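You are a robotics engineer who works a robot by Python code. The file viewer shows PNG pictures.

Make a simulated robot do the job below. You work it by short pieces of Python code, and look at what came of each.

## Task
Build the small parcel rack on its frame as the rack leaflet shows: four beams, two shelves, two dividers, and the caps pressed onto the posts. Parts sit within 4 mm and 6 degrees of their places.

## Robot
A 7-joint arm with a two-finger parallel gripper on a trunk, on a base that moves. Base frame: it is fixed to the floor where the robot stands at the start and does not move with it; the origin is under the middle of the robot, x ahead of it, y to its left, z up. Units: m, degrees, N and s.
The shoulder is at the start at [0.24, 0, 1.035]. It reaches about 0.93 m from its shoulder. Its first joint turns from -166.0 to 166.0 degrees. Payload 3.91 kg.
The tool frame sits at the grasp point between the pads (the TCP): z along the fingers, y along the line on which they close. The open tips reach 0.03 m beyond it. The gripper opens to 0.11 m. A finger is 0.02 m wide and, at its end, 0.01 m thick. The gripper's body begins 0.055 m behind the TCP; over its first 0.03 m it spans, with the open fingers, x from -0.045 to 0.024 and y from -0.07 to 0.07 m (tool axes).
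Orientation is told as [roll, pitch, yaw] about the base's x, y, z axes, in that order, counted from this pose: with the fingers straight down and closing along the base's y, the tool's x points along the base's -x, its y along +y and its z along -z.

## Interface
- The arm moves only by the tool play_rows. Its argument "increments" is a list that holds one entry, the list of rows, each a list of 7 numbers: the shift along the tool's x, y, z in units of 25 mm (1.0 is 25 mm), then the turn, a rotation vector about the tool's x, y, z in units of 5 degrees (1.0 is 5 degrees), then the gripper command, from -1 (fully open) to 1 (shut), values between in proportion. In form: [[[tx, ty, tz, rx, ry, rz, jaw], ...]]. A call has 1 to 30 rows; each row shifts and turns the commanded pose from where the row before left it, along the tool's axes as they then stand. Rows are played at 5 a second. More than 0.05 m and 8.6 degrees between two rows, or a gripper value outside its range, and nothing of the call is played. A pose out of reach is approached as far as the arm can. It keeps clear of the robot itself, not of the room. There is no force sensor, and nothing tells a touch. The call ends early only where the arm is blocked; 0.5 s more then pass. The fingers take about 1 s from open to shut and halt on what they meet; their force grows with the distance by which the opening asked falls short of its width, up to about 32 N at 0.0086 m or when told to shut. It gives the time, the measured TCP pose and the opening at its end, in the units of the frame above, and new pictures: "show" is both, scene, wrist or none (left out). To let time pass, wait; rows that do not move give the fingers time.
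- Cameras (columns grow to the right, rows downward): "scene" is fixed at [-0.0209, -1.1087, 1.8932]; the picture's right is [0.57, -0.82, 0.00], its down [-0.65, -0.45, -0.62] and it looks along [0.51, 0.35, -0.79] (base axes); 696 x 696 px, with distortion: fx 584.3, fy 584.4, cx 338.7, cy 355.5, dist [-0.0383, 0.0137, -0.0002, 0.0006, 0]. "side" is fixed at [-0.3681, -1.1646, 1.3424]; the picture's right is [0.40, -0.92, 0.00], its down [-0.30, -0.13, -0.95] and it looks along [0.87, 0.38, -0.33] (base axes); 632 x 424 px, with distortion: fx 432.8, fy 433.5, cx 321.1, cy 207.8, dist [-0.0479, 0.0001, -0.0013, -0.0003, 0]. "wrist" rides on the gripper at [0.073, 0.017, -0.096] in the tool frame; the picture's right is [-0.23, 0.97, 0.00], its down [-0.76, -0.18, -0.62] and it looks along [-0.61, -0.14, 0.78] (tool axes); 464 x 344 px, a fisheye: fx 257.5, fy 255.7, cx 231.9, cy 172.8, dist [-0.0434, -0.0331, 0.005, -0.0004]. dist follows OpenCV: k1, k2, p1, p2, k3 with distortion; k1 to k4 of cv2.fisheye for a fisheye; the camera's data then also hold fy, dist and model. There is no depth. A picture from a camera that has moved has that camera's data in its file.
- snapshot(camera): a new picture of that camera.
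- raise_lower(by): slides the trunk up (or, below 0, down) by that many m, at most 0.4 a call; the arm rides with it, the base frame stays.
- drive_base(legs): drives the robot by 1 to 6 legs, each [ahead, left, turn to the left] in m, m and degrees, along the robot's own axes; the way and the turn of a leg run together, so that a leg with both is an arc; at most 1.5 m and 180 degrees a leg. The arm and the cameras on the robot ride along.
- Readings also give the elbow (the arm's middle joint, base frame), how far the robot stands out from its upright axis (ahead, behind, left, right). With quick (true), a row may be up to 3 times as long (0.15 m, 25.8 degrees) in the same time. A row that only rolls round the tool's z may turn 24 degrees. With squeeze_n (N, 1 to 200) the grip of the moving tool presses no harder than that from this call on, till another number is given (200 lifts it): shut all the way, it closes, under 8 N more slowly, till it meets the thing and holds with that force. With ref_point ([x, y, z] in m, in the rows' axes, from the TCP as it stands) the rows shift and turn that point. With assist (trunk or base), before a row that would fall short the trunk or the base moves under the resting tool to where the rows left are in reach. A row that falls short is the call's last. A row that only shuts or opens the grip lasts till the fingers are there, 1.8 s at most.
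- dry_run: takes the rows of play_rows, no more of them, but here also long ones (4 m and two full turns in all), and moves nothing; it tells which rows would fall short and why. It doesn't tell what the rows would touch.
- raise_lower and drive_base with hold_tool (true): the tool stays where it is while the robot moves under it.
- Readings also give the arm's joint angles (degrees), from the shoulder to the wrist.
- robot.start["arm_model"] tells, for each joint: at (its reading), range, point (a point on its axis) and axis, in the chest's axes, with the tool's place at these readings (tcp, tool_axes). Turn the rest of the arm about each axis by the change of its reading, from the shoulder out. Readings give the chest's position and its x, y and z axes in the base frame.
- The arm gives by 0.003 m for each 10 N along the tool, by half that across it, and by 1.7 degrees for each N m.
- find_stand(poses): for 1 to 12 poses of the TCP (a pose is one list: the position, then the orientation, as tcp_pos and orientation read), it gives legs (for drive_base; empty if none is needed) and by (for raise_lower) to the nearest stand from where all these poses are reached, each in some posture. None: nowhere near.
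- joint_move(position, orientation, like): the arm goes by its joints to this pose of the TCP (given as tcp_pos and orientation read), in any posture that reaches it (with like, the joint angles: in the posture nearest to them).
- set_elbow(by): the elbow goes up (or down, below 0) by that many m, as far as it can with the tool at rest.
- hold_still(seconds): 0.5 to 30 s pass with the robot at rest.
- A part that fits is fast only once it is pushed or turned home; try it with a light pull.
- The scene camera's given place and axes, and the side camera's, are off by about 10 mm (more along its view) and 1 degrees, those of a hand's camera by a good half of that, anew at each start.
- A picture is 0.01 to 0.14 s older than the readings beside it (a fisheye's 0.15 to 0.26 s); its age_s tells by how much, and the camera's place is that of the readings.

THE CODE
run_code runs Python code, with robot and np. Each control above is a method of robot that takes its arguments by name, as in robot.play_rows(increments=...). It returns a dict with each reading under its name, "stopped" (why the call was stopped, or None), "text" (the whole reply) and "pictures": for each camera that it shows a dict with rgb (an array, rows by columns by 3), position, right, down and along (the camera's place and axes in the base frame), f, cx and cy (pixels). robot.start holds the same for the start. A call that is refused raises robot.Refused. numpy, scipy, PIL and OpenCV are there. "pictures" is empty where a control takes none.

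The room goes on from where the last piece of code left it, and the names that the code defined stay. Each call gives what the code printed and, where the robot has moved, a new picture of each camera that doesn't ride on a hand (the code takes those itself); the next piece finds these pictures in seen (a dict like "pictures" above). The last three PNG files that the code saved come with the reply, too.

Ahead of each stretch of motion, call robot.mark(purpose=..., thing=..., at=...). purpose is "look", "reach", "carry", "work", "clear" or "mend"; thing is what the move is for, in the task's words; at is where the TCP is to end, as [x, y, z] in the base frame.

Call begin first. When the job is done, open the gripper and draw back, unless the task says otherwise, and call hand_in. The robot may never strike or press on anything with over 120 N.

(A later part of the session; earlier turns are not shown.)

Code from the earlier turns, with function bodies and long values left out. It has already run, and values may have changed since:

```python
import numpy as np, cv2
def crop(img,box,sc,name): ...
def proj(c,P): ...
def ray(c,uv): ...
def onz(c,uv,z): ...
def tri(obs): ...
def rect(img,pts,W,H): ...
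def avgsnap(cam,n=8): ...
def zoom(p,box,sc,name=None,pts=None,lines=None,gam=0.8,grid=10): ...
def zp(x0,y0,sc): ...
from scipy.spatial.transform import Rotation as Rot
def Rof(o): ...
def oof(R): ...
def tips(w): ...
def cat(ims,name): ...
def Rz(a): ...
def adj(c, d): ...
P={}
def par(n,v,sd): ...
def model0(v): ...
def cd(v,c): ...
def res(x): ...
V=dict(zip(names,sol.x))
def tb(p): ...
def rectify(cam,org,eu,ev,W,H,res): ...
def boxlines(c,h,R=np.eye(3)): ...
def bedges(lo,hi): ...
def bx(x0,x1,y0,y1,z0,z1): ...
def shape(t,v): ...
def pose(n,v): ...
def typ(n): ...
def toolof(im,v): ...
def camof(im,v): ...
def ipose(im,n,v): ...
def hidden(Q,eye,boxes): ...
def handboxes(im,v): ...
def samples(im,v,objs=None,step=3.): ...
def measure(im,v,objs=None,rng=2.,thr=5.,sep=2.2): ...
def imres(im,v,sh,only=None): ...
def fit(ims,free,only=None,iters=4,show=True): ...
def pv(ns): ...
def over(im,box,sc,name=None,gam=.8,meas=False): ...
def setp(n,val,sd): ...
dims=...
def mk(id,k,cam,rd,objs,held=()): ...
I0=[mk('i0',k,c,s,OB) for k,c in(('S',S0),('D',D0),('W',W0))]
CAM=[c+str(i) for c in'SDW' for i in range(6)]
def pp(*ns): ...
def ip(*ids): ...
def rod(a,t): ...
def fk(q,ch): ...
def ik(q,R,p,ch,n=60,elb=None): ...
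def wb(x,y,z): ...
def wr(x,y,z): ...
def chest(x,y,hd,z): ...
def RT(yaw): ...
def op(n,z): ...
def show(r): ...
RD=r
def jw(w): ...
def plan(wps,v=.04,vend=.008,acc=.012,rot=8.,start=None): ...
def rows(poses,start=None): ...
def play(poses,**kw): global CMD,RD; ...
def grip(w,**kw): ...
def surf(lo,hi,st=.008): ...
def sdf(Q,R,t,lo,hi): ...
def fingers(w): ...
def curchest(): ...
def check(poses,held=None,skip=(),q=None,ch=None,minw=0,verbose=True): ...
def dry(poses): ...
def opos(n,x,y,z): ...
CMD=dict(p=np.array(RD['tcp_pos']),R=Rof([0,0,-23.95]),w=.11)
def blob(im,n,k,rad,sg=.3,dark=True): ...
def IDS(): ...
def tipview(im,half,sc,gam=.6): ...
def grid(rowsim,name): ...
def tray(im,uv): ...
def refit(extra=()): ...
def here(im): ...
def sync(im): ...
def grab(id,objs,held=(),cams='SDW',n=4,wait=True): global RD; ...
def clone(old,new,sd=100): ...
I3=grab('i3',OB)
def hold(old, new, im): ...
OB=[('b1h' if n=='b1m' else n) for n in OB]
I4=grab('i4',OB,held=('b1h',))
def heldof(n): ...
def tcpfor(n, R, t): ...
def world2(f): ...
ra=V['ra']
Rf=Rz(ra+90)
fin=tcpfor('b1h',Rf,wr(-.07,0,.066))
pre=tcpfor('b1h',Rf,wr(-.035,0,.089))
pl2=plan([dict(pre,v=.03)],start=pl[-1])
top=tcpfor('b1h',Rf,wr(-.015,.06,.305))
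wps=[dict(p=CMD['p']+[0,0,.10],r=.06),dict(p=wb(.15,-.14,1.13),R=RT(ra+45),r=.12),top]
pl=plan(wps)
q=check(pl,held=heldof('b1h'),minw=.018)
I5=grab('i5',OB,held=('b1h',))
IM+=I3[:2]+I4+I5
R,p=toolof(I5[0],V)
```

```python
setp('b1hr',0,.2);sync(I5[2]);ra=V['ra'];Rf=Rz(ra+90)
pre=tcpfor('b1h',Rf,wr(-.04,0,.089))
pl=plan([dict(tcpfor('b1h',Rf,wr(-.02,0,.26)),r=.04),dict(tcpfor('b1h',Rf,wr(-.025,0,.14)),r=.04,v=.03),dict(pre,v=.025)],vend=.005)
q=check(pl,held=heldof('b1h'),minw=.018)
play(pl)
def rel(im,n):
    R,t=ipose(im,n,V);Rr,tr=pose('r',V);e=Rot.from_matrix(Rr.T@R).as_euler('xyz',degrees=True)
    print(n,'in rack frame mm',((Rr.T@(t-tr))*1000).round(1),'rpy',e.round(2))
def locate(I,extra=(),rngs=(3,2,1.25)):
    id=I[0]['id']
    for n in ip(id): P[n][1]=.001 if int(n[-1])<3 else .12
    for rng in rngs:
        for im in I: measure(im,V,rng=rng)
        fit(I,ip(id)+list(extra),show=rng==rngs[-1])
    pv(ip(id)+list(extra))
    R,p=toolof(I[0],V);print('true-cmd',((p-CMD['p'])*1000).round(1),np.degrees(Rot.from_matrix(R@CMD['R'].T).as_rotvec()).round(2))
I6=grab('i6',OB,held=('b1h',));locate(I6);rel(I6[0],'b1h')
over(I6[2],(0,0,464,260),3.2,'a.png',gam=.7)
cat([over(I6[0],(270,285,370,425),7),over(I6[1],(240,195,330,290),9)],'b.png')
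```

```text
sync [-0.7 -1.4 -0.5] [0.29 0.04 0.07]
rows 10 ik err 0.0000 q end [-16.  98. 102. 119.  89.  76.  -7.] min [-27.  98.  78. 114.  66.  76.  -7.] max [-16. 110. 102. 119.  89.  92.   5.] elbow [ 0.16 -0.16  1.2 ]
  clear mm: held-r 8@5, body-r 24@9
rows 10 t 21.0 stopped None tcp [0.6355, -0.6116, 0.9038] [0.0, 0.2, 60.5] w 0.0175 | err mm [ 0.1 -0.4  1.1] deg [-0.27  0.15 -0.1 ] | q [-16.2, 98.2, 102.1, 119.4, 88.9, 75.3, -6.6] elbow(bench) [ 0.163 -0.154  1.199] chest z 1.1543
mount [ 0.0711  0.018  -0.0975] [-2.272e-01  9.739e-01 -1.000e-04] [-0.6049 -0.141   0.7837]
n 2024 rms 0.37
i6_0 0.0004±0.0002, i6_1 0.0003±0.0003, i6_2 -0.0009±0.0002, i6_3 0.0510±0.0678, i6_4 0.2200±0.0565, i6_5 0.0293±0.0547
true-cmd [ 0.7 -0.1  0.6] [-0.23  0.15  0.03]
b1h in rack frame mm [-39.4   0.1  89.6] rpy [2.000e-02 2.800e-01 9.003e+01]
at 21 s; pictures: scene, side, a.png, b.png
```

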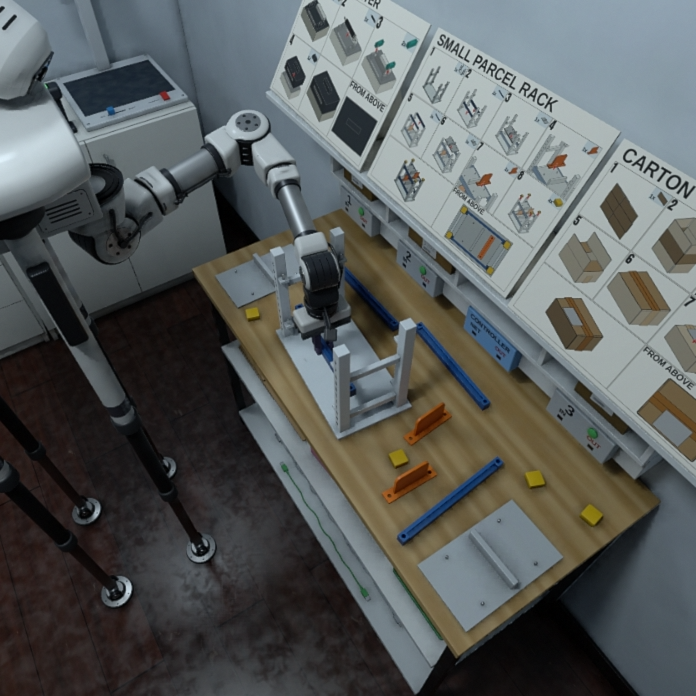

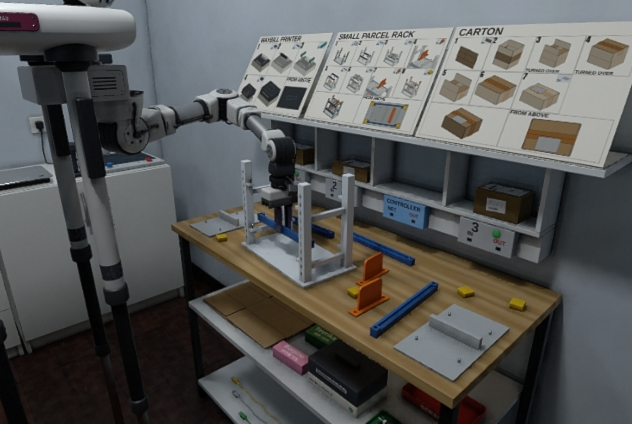

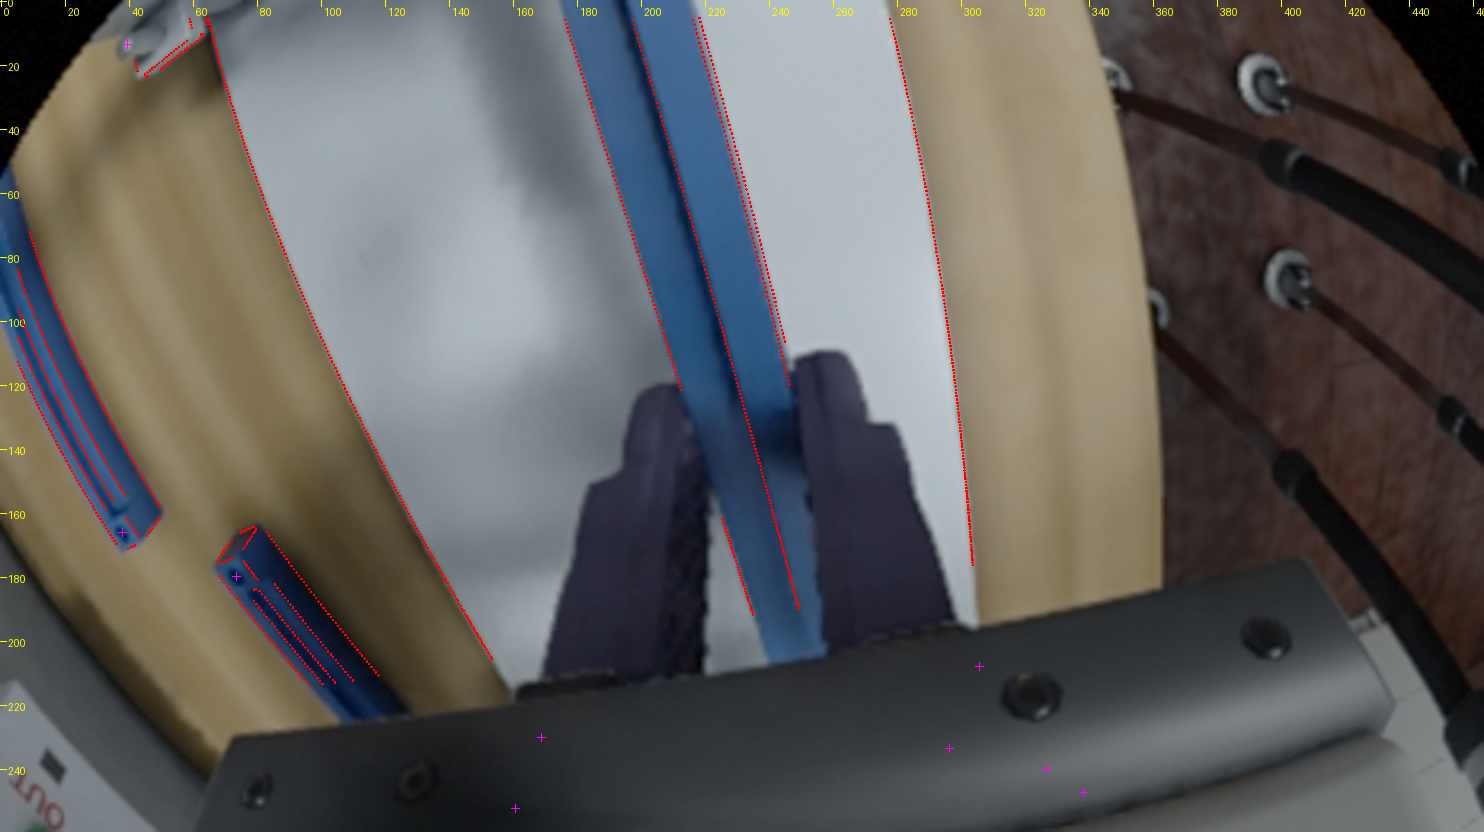

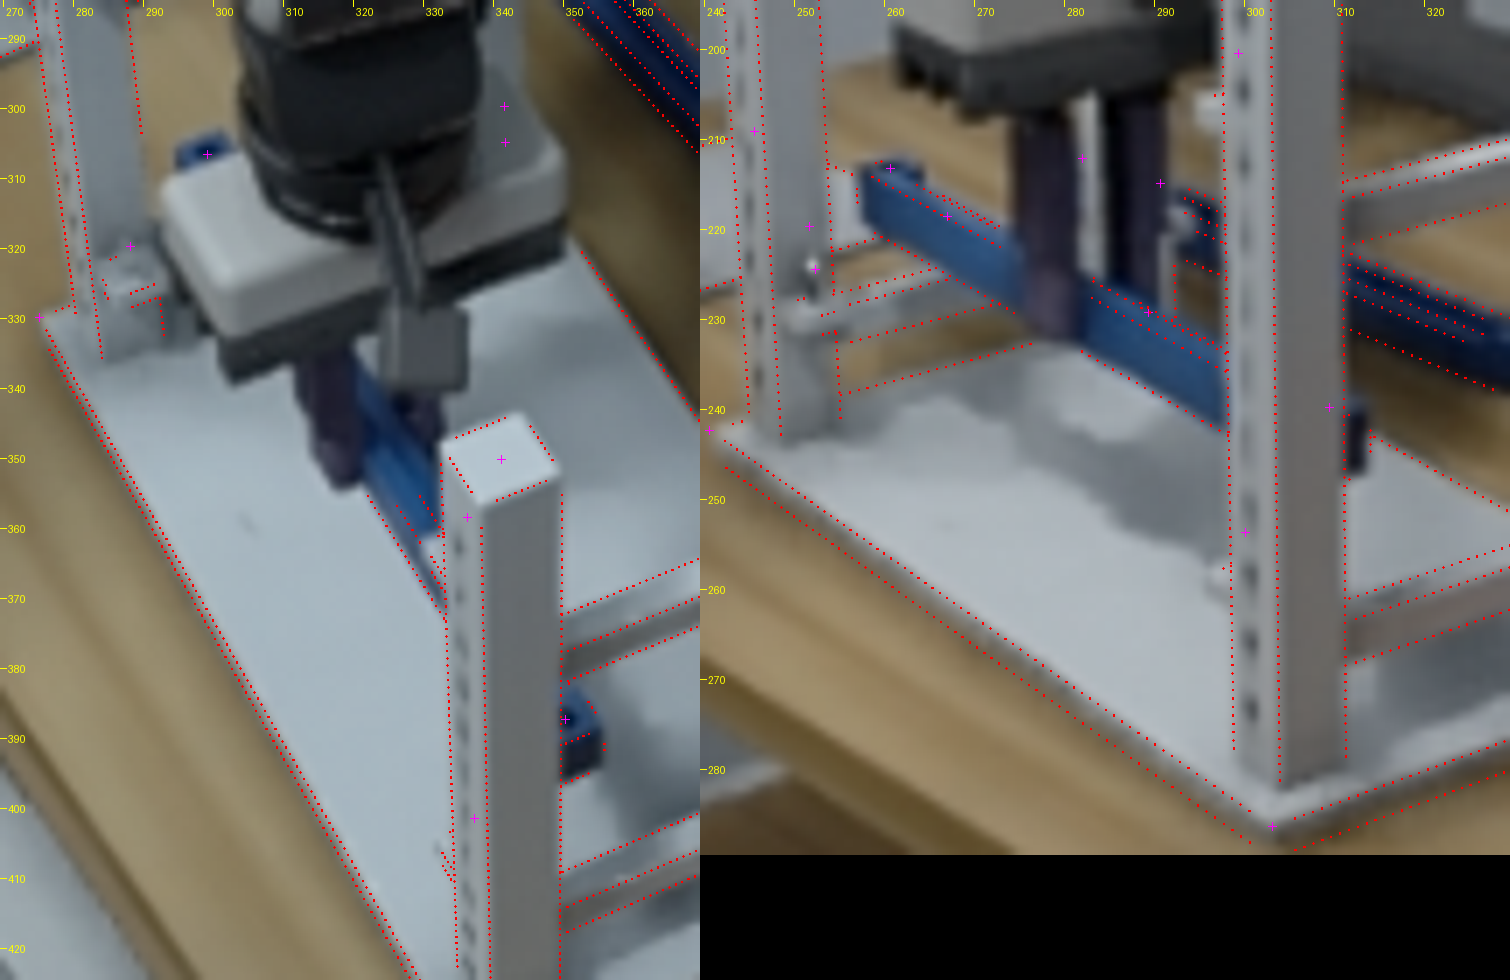

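```python
sync(I6[2])
pl=plan([dict(tcpfor('b1h',Rf,wr(-.07,0,.0885)),r=.003,v=.009),dict(tcpfor('b1h',Rf,wr(-.07,0,.0655)),v=.004)],vend=.003,acc=.004)
q=check(pl,held=heldof('b1h'),minw=.018)
play(pl)
I7=grab('i7',OB,held=('b1h',));locate(I7);rel(I7[0],'b1h')
over(I7[2],(0,0,464,260),3.2,'a.png',gam=.7)
cat([over(I7[0],(270,285,370,425),7),over(I7[1],(235,195,325,290),9)],'b.png')
```

```text
sync [ 0.7 -0.1  0.6] [-0.23  0.15  0.03]
rows 10 ik err 0.0000 q end [-15.  97. 105. 123.  93.  74. -12.] min [-16.  97. 102. 120.  89.  74. -12.] max [-15.  98. 105. 124.  93.  75.  -7.] elbow [ 0.16 -0.16  1.19]
  clear mm: held-r -1@6, body-r 24@9, forearm-r 26@9
rows 10 t 23.7 stopped None tcp [0.6105, -0.5971, 0.8835] [-0.2, -0.2, 60.6] w 0.0175 | err mm [ 1.3 -0.5  4.3] deg [-0.02 -0.22  0.  ] | q [-14.9, 97.0, 104.8, 123.0, 92.2, 73.9, -12.0] elbow(bench) [ 0.164 -0.163  1.187] chest z 1.1547
mount [ 0.0715  0.0182 -0.0953] [-2.255e-01  9.743e-01  1.000e-04] [-0.6074 -0.1406  0.7818]
n 1915 rms 0.38
i7_0 -0.0005±0.0003, i7_1 0.0003±0.0004, i7_2 -0.0017±0.0003, i7_3 0.0702±0.0839, i7_4 0.2250±0.0643, i7_5 0.0818±0.0798
true-cmd [ 0.9 -0.2  2.6] [0.05 0.01 0.08]
b1h in rack frame mm [-69.2   0.2  68.1] rpy [ 3.000e-02 -4.000e-02  9.008e+01]
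at 24 s; pictures: scene, side, a.png, b.png
```

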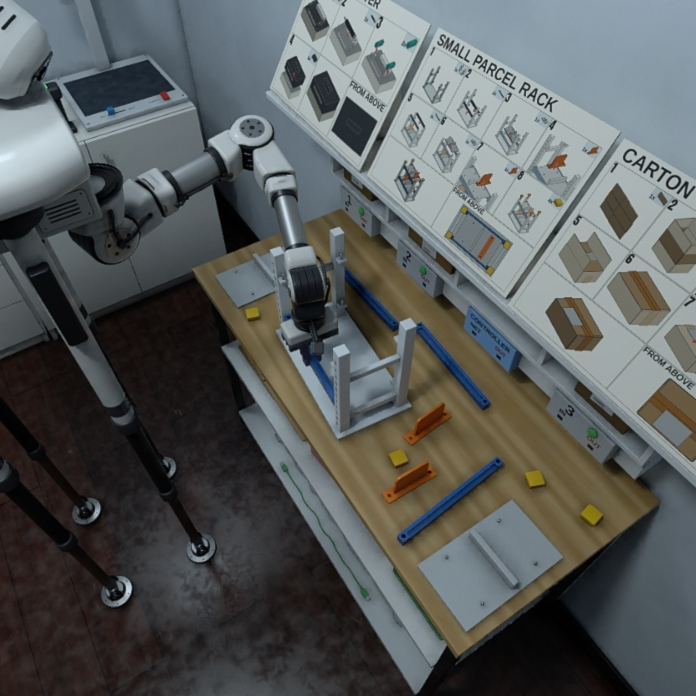

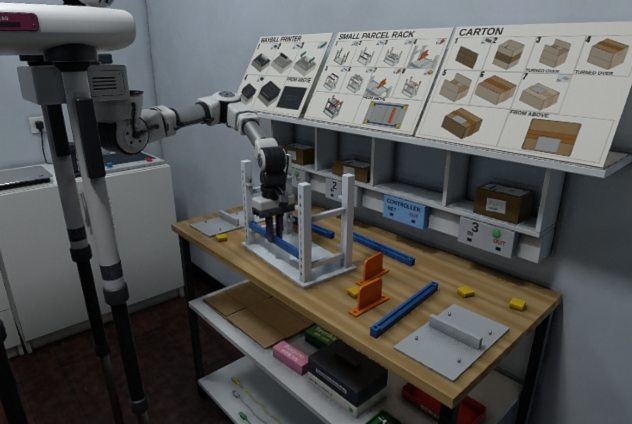

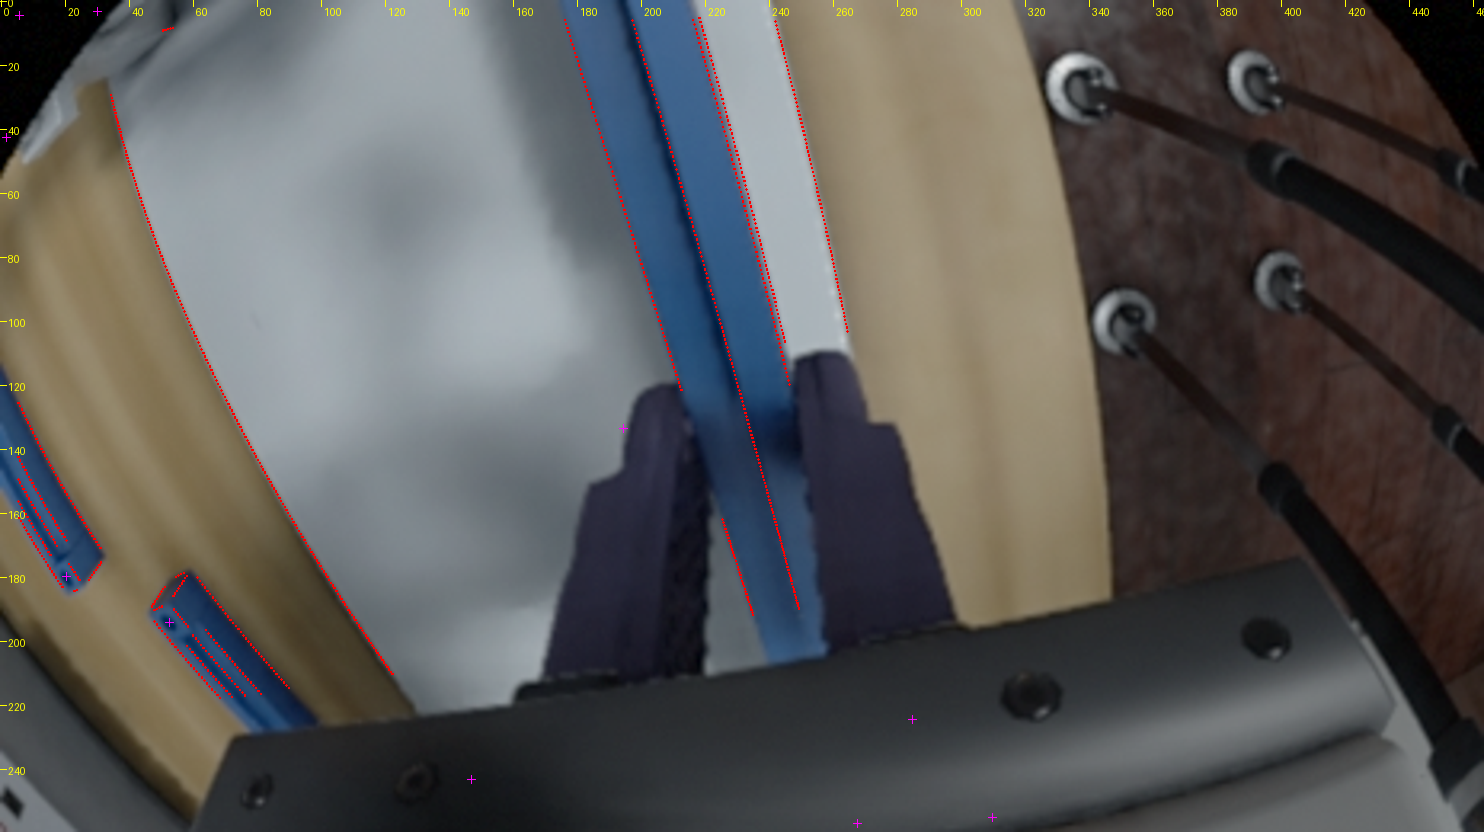

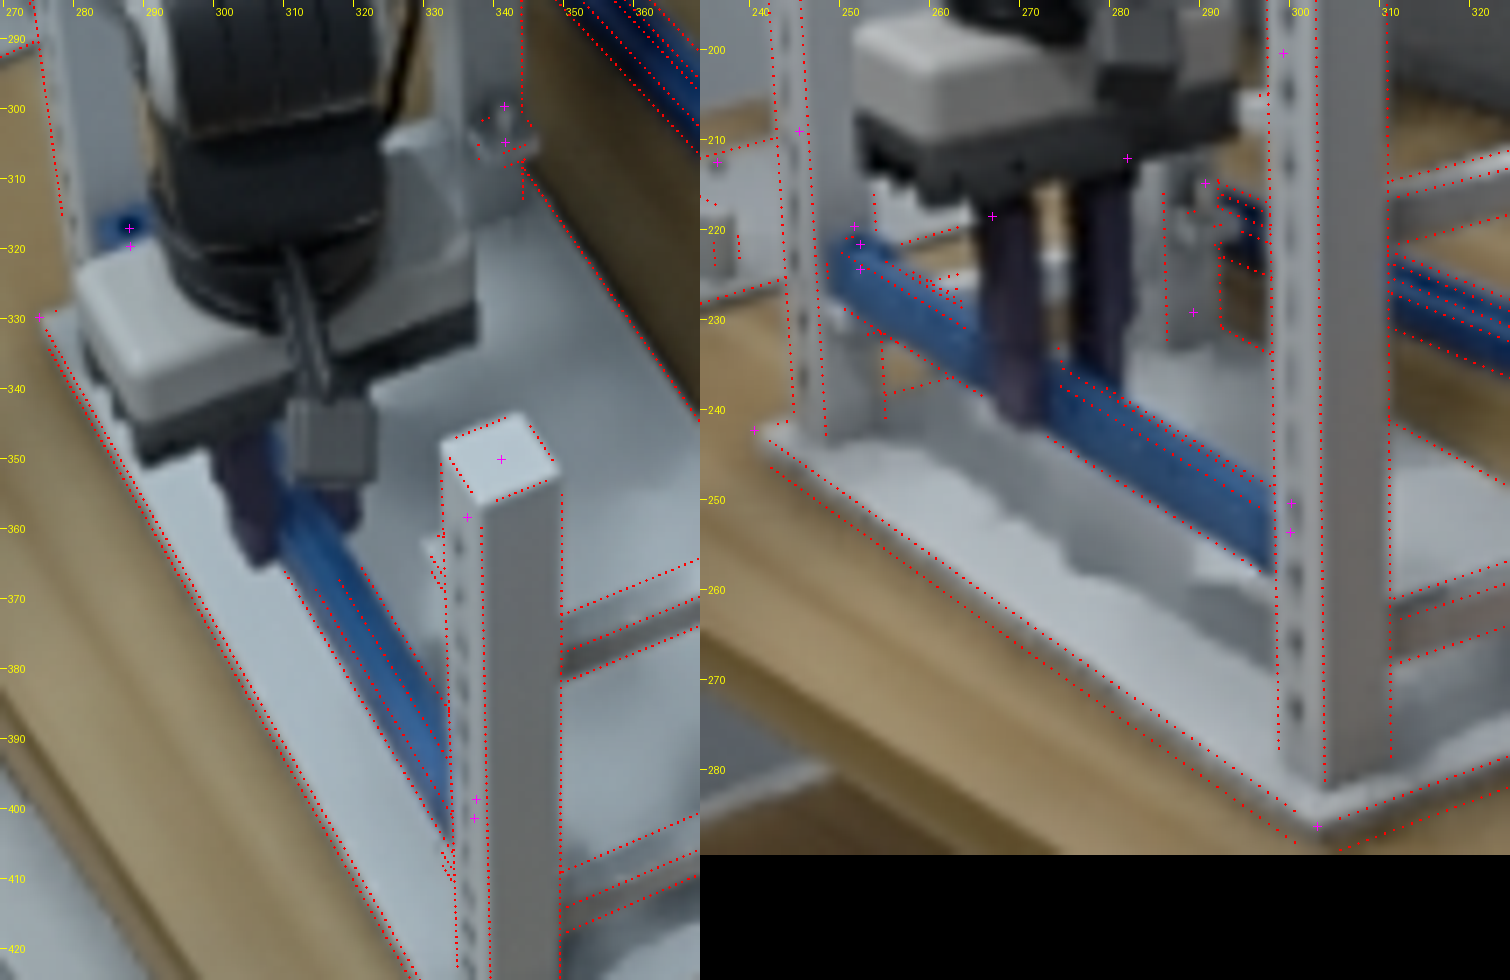

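```python
robot.mark(purpose='work',thing='lower front beam',at=(CMD['p']-[0,0,.004]).round(4).tolist())
play([dict(CMD,p=CMD['p']-[0,0,.002]),dict(CMD,p=CMD['p']-[0,0,.004])])
I8=grab('i8',OB,held=('b1h',));locate(I8);rel(I8[0],'b1h')
def dif(a,b,box,sc):
    dd=np.abs(a['cam']['rgb'].astype(float)-b['cam']['rgb']).mean(2)
    return zoom(np.clip(dd*8,0,255).astype(np.uint8)[...,None].repeat(3,2),box,sc)
cat([dif(I8[1],I7[1],(235,195,325,290),8),zoom(I8[1]['cam'],(235,195,325,290),8)],'b.png')
cat([zoom(I0[1]['cam'],(240,212,268,240),25),zoom(I8[1]['cam'],(240,212,268,240),25)],'a.png')
```

```text
rows 2 t 24.9 stopped None tcp [0.6105, -0.5971, 0.8835] [-0.2, -0.2, 60.6] w 0.0175 | err mm [ 1.3 -0.5  8.3] deg [-0.02 -0.22  0.  ] | q [-14.8, 97.0, 104.9, 122.9, 92.2, 73.9, -12.0] elbow(bench) [ 0.164 -0.163  1.187] chest z 1.1548
t: 24.9
tcp_pos: [0.6105, -0.5971, 0.8835]
orientation: [-0.2, -0.2, 60.6]
grip_width: 0.0175
joint angles: [-14.8, 97.0, 104.9, 122.9, 92.2, 73.9, -12.0]
elbow: [0.8137, -0.3161, 1.1872]
joints allow a turn about the tool's z of: [180.0, -160.0]
trunk travel left (down, up): [-0.67, 0.012]
robot x, y, heading: [0.2458, -0.1324, -24.0]
stands out: [0.655, 0.34, 0.34, 0.379]
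chest position: [0.3705, -0.1847, 1.1548]
chest axes: [[0.9149, -0.4037, 0.001], [0.4037, 0.9149, -0.0007], [-0.0006, 0.001, 1.0]]
mount [ 0.0715  0.0187 -0.0953] [-0.2268  0.9739  0.0033] [-0.6072 -0.1441  0.7814]
n 1915 rms 0.38
i8_0 -0.0005±0.0003, i8_1 0.0001±0.0004, i8_2 -0.0015±0.0003, i8_3 0.0278±0.0835, i8_4 0.0910±0.0640, i8_5 0.0270±0.0796
true-cmd [ 0.8 -0.4  6.8] [ 0.05 -0.04  0.13]
b1h in rack frame mm [-69.1   0.1  68.3] rpy [-1.000e-02 -7.000e-02  9.013e+01]
at 25 s; pictures: scene, side, b.png, a.png
```

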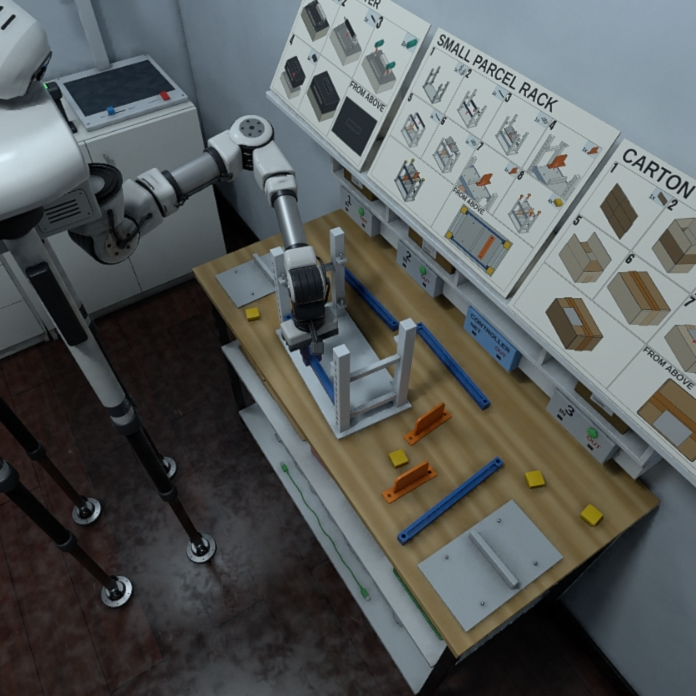

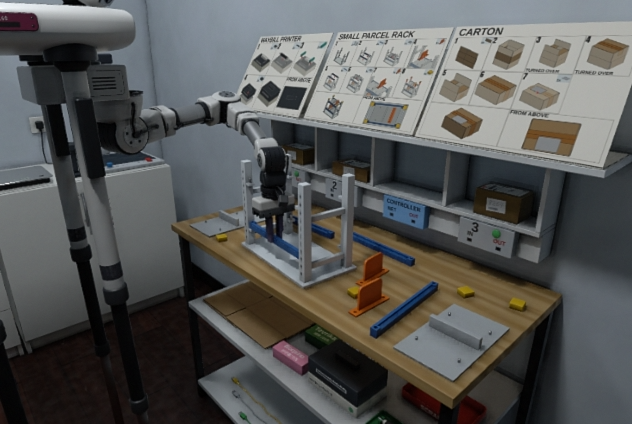

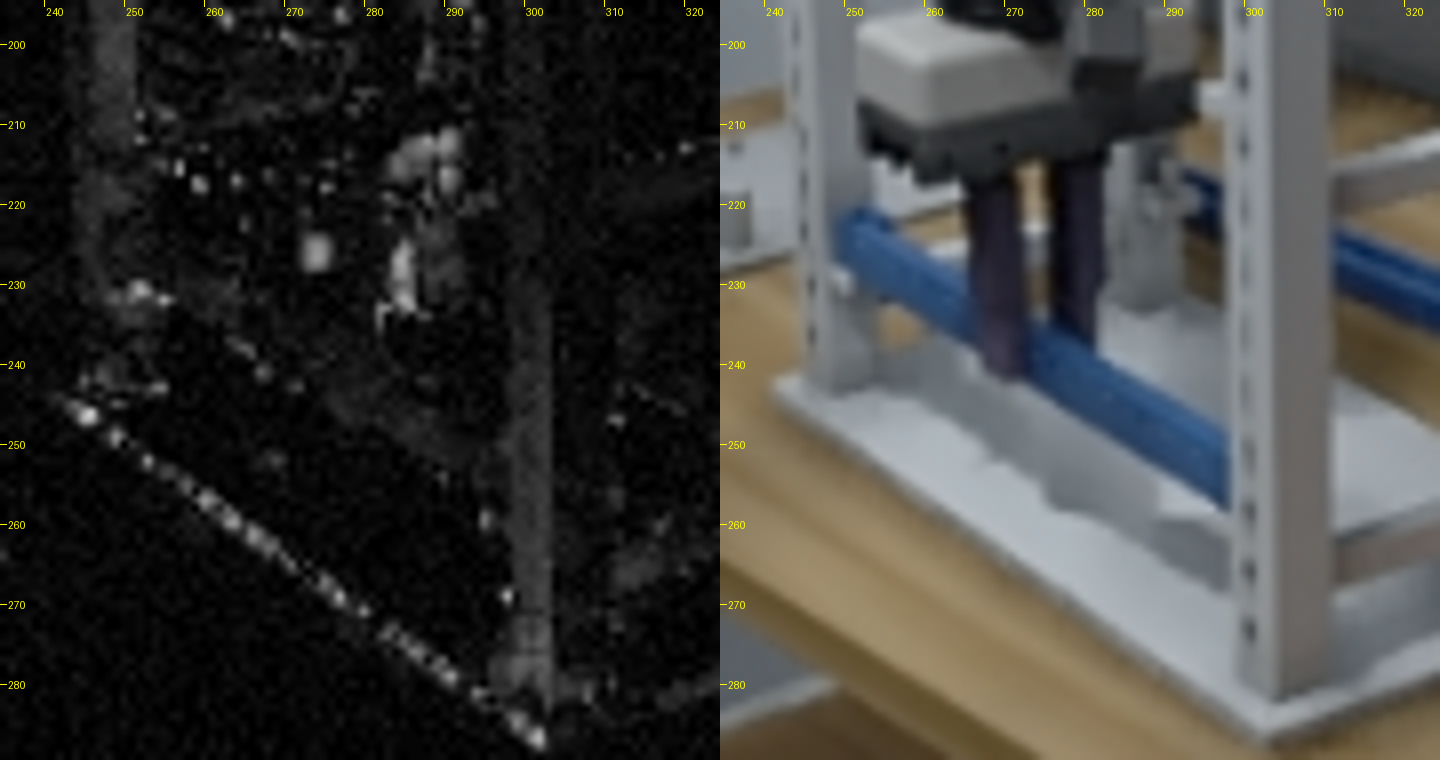

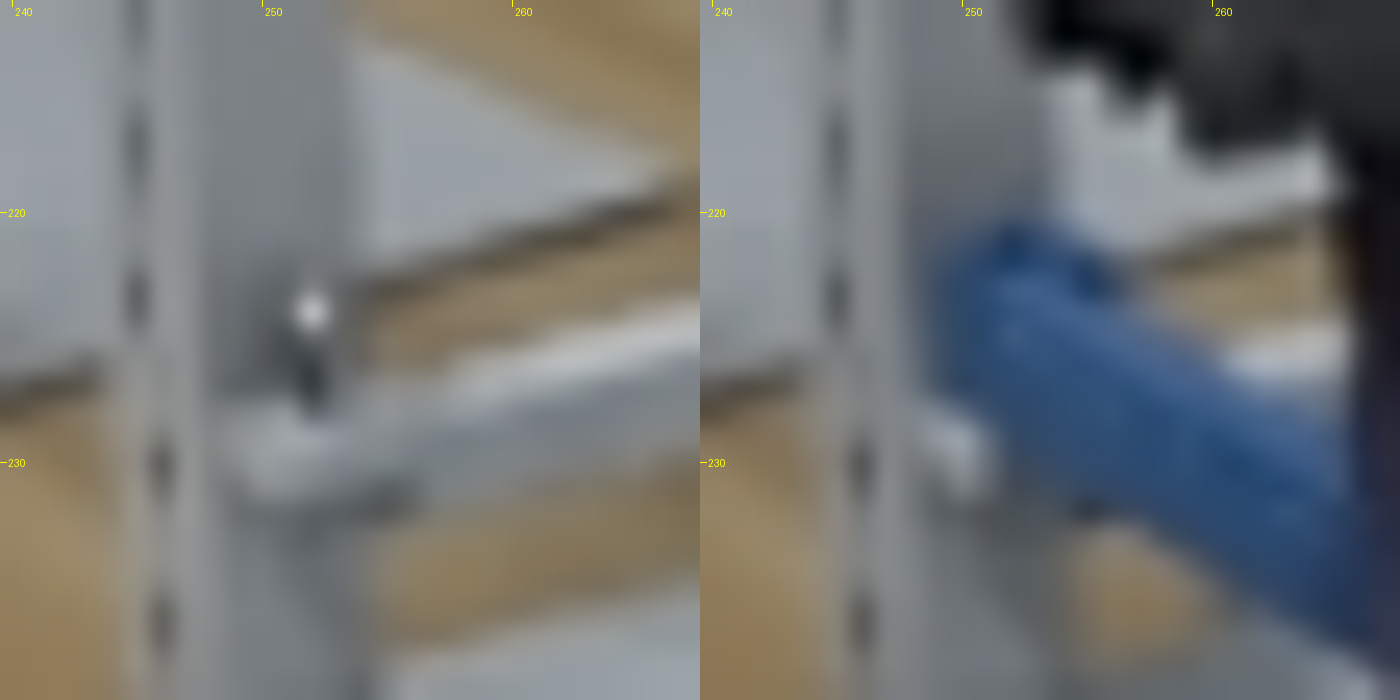

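```python
def placed(old,new,im,sd=100):
    R,t=ipose(im,old,V);e=Rot.from_matrix(R).as_euler('xyz',degrees=True)
    for a,x,s_ in zip('xyzrpa',list(t)+list(e),(.003,.003,.003,1,1,1)): setp(new+a,x,s_)
    OB[OB.index(old)]=new
placed('b1h','b1p',I8[2])
setp('k1',.068,.0005);setp('k2',.213,.0008)
Rh,ph=toolof(I8[2],V)
R2=RT(V['b2a']+180)
out=[dict(CMD,p=CMD['p']+[0,0,.006],w=.038)]*2
g2=opos('b2',0,0,.0335)
wps=[dict(p=ph+[0,0,.06],r=.03,w=.038,v=.03),dict(p=wr(-.03,0,.335),r=.08),dict(p=wb(.16,-.20,1.125),r=.1,R=R2),dict(p=wb(.235,-.19,.87),r=.06),dict(p=wb(.33,-.23,.865),v=.03)]
pl=plan(wps,start=out[-1]);q=check(out+pl)
pl2=plan([dict(p=g2+[0,0,.04],r=.03,v=.03),dict(p=g2,v=.015)],start=pl[-1]);q=check(pl2,q=q)
dry(out+pl+pl2)
```

```text
rows 26 ik err 0.0000 q end [-48.  83.  96.  97.  98.  85.  40.] min [-67.  83.  68.  97.  64.  74. -12.] max [-15. 111. 105. 126.  98.  99.  40.] elbow [0.07 0.02 1.11]
  clear mm: fingers-b1p 9@0, forearm-ledge 18@25, wrist-ledge 20@24, body-r 24@0, forearm-r 28@0, body-box 29@25, body-cubby 34@25, fingers-b2 35@25, fingers-r 36@11, forearm-leaflets 37@25, wrist-leaflets 37@25
rows 8 ik err 0.0000 q end [-33.  79.  99.  89. 101.  81.  31.] min [-46.  79.  96.  89.  98.  81.  31.] max [-33.  83.  99.  96. 101.  85.  38.] elbow [ 0.12 -0.06  1.08]
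  clear mm: fingers-bench 4@7, fingers-b2 10@6, forearm-ledge 19@0, body-box 21@7, wrist-ledge 22@0, body-r 26@4, body-cubby 27@4, forearm-r 28@7, wrist-box 35@7, forearm-cubby 38@7, wrist-cubby 38@7, forearm-leaflets 39@0, wrist-leaflets 39@0, wrist-r 39@7, fingers-r 39@7
dry: every row is in reach
at 25 s; pictures: scene, side
```

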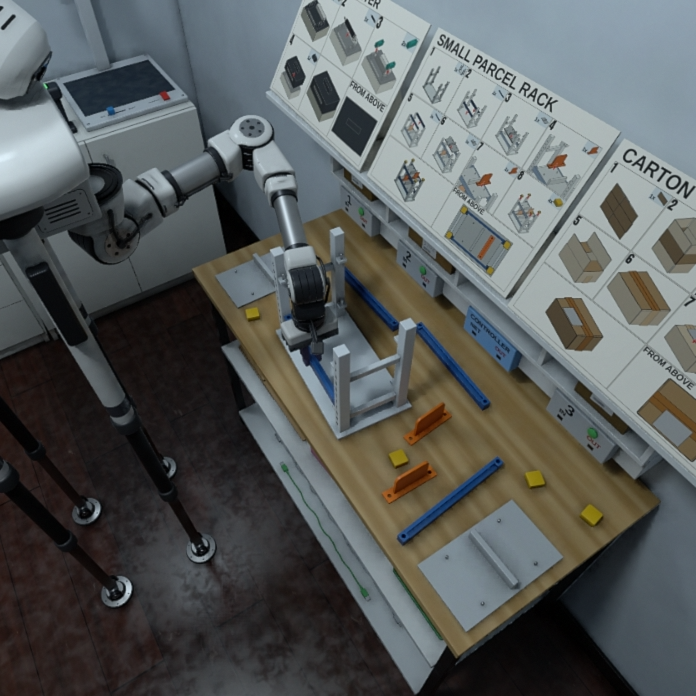

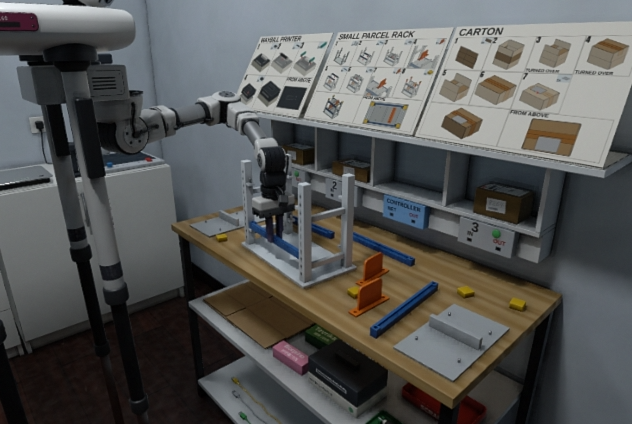

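```python
up=wr(-.04,.02,.33)
robot.mark(purpose='clear',thing='lower front beam',at=up.round(4).tolist())
play(out+plan([dict(p=ph+[0,0,.06],r=.03,w=.038,v=.03),dict(p=up)],start=out[-1],vend=.015))
robot.mark(purpose='reach',thing='rear-left beam',at=g2.round(4).tolist())
pl=plan([dict(p=wb(.165,-.21,1.135),r=.1,R=R2),dict(p=wb(.235,-.195,.90),r=.04),dict(p=wb(.262,-.205,.868),v=.03)]);q=check(pl)
play(pl)
I9=grab('i9',OB);locate(I9,pp('b1p'));rel(I9[0],'b1p')
over(I9[2],(0,0,464,260),3.2,'a.png',gam=.7)
cat([over(I9[0],(270,285,370,425),7),over(I9[1],(235,195,325,290),9)],'b.png')
```

```text
rows 10 t 27.8 stopped None tcp [0.6464, -0.5929, 1.1118] [-0.2, -0.1, 60.7] w 0.0382 | err mm [1.2 0.6 2.3] deg [-0.11 -0.17  0.1 ] | q [-23.1, 111.3, 77.1, 116.0, 65.5, 91.7, -0.1] elbow(bench) [ 0.128 -0.121  1.289] chest z 1.153
rows 16 ik err 0.0000 q end [-59.  83.  97. 112.  99.  86.  35.] min [-65.  83.  67. 112.  64.  86.   0.] max [-26. 111.  97. 125.  99. 101.  35.] elbow [0.02 0.06 1.11]
  clear mm: forearm-ledge 34@13, wrist-ledge 34@13, fingers-r 37@3
rows 16 t 31.6 stopped None tcp [0.8843, -0.3936, 0.8688] [-0.1, 0.0, 66.5] w 0.0382 | err mm [-1.7  0.7  0.8] deg [-0.04 -0.09 -0.28] | q [-58.3, 86.4, 99.6, 111.8, 97.0, 82.4, 35.2] elbow(bench) [0.025 0.062 1.124] chest z 1.1533
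mount [ 0.0733  0.0164 -0.0973] [-2.252e-01  9.743e-01  8.000e-04] [-0.6066 -0.1408  0.7824]
n 2266 rms 0.4
i9_0 0.0014±0.0002, i9_1 0.0000±0.0002, i9_2 -0.0008±0.0002, i9_3 -0.0232±0.0891, i9_4 0.0003±0.0786, i9_5 0.1014±0.0459, b1px 0.6092±0.0009, b1py -0.5980±0.0012, b1pa 60.8237±0.2919, b1pz 0.8480±0.0008, b1pr -0.4114±0.9081, b1pp 0.0104±0.5313
true-cmd [-0.3  0.8  0.1] [-0.06 -0.09 -0.18]
b1p in rack frame mm [-69.2  -1.5  68.5] rpy [-4.100e-01  1.000e-02  9.006e+01]
at 32 s; pictures: scene, side, a.png, b.png
```

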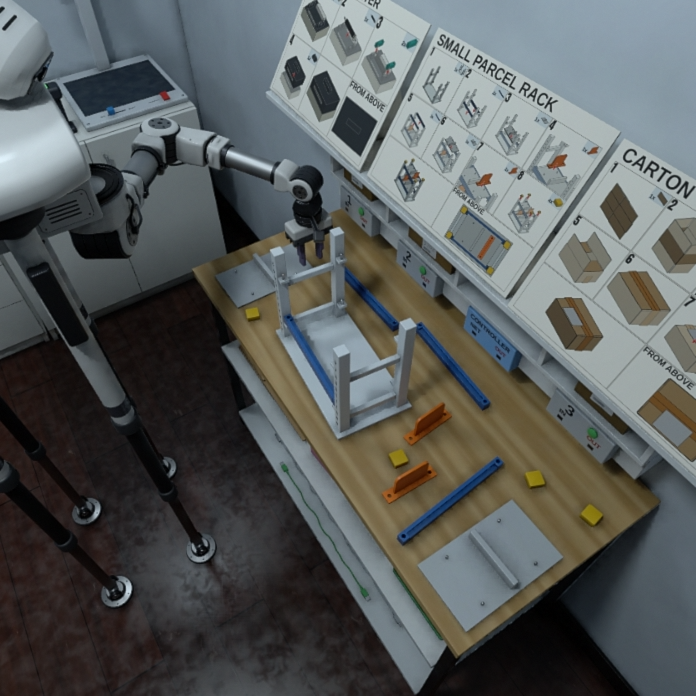

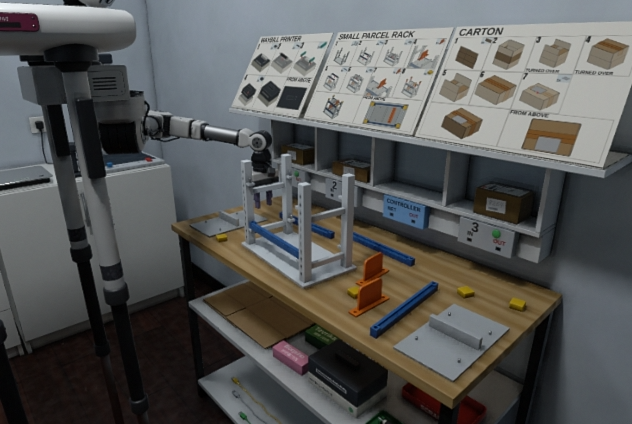

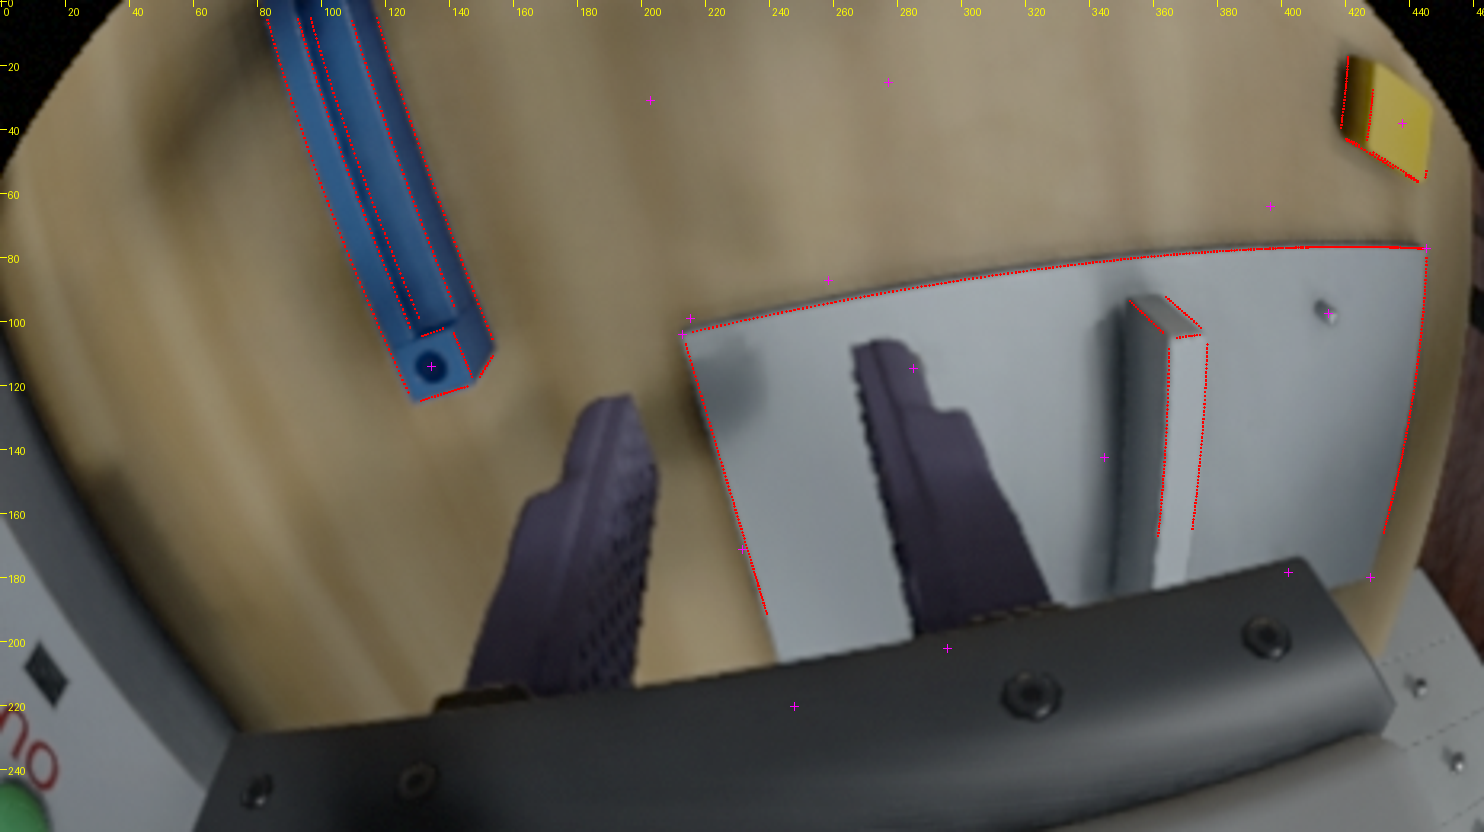

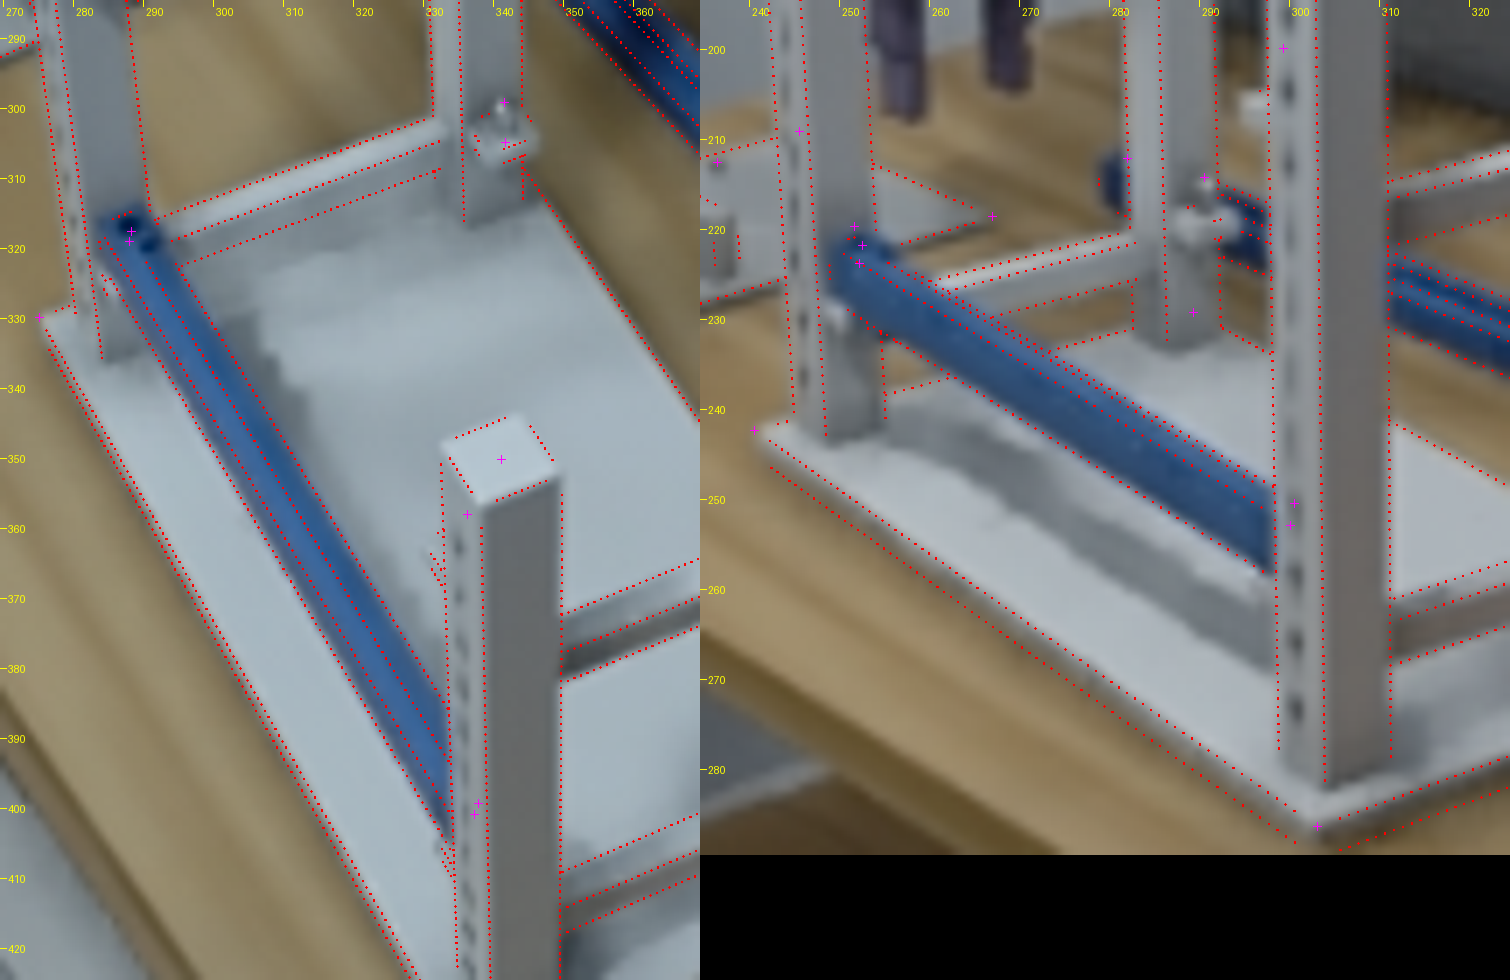

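```python
def nominal(n,x,y,z,a):
    t=wr(x,y,z)
    for k,val in zip('xyzrpa',list(t)+[0,0,V['ra']+a]): setp(n+k,val,.001 if k in'xyz' else .3)
nominal('b1p',-.0695,0,.068,90)
blob(I9[2],'b2','h-',8,.4)
I9[2]['skip']=['c1','b1p'];I9[2]['m'].pop('c1',None)
IM+=[I9[2],I6[2]];refit();measure(I9[2],V,rng=1.25);refit()
pv(CAM);pv(['zt','k1','k2','nh','bl','bL','bk']+pp('r','b2','sL'))
sync(I9[2]);R2=RT(V['b2a']+180);g2=opos('b2',0,0,.0335)
pl=plan([dict(p=wb(.33,-.26,.856),R=R2,r=.04,v=.03),dict(p=g2+[0,0,.036],r=.02,v=.03),dict(p=g2,v=.015)],vend=.005);q=check(pl)
play(pl)
I10=grab('i10',OB);locate(I10)
print((toolof(I10[2],V)[1]-g2).round(4))
over(I10[2],(0,0,464,260),3.2,'a.png',gam=.7)
over(I10[0],(300,200,430,340),7,'b.png')
```

```text
i9 W b2 h- [134.41 114.25] moved [0.06 0.26]
n 5335 rms 0.39
n 5335 rms 0.39
S0 0.0018±0.0016, S1 0.0009±0.0010, S2 0.0214±0.0014, S3 0.3132±0.0358, S4 -0.2149±0.0556, S5 0.8087±0.0678, D0 0.0015±0.0020, D1 -0.0026±0.0010, D2 -0.0042±0.0014, D3 -0.4055±0.0420, D4 0.1730±0.0824, D5 -0.1385±0.0402, W0 -0.0025±0.0003, W1 0.0050±0.0003, W2 -0.0019±0.0005, W3 0.0267±0.0573, W4 0.1431±0.0689, W5 0.2995±0.0758
zt 0.7795±0.0006, k1 0.0671±0.0003, k2 0.2124±0.0004, nh 0.0133±0.0007, bl 0.1284±0.0003, bL 0.1362±0.0002, bk 0.1204±0.0002, rx 0.6700±0.0006, ry -0.6306±0.0005, ra -29.2545±0.0838, b2x 0.8987±0.0006, b2y -0.5526±0.0005, b2a -113.1487±0.1135, sLx 0.8210±0.0005, sLy -0.2869±0.0004, sLa -23.3865±0.0992
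sync [-0.6  0.8  0.1] [-0.08 -0.05 -0.21]
rows 9 ik err 0.0000 q end [-32.  81. 100.  89. 100.  80.  31.] min [-56.  81.  98.  89.  97.  80.  30.] max [-32.  86. 100. 109. 100.  82.  35.] elbow [ 0.12 -0.06  1.09]
  clear mm: fingers-bench 3@8, fingers-b2 10@7, body-box 21@7, body-r 22@2, forearm-ledge 25@2, wrist-ledge 26@1, body-cubby 27@5, forearm-r 28@8, wrist-box 35@7, forearm-cubby 38@8, wrist-cubby 38@7, wrist-r 39@7, fingers-r 39@8
rows 9 t 34.2 stopped None tcp [0.9005, -0.5538, 0.8156] [-0.1, -0.4, 67.1] w 0.0382 | err mm [ 1.8 -1.2  2.6] deg [ 0.33 -0.25  0.25] | q [-32.1, 81.5, 100.9, 89.1, 98.8, 79.3, 30.3] elbow(bench) [ 0.124 -0.064  1.095] chest z 1.1533
mount [ 0.0708  0.0179 -0.0962] [-2.256e-01  9.743e-01  1.000e-04] [-0.6086 -0.1409  0.7809]
n 2097 rms 0.4
i10_0 -0.0005±0.0001, i10_1 0.0007±0.0002, i10_2 -0.0020±0.0001, i10_3 -0.0238±0.1083, i10_4 -0.0369±0.1019, i10_5 -0.0228±0.0962
true-cmd [ 1.1 -0.7  1.1] [ 0.31 -0.29  0.23]
[ 0.0011 -0.0007  0.0011]
at 35 s; pictures: scene, side, a.png, b.png
```

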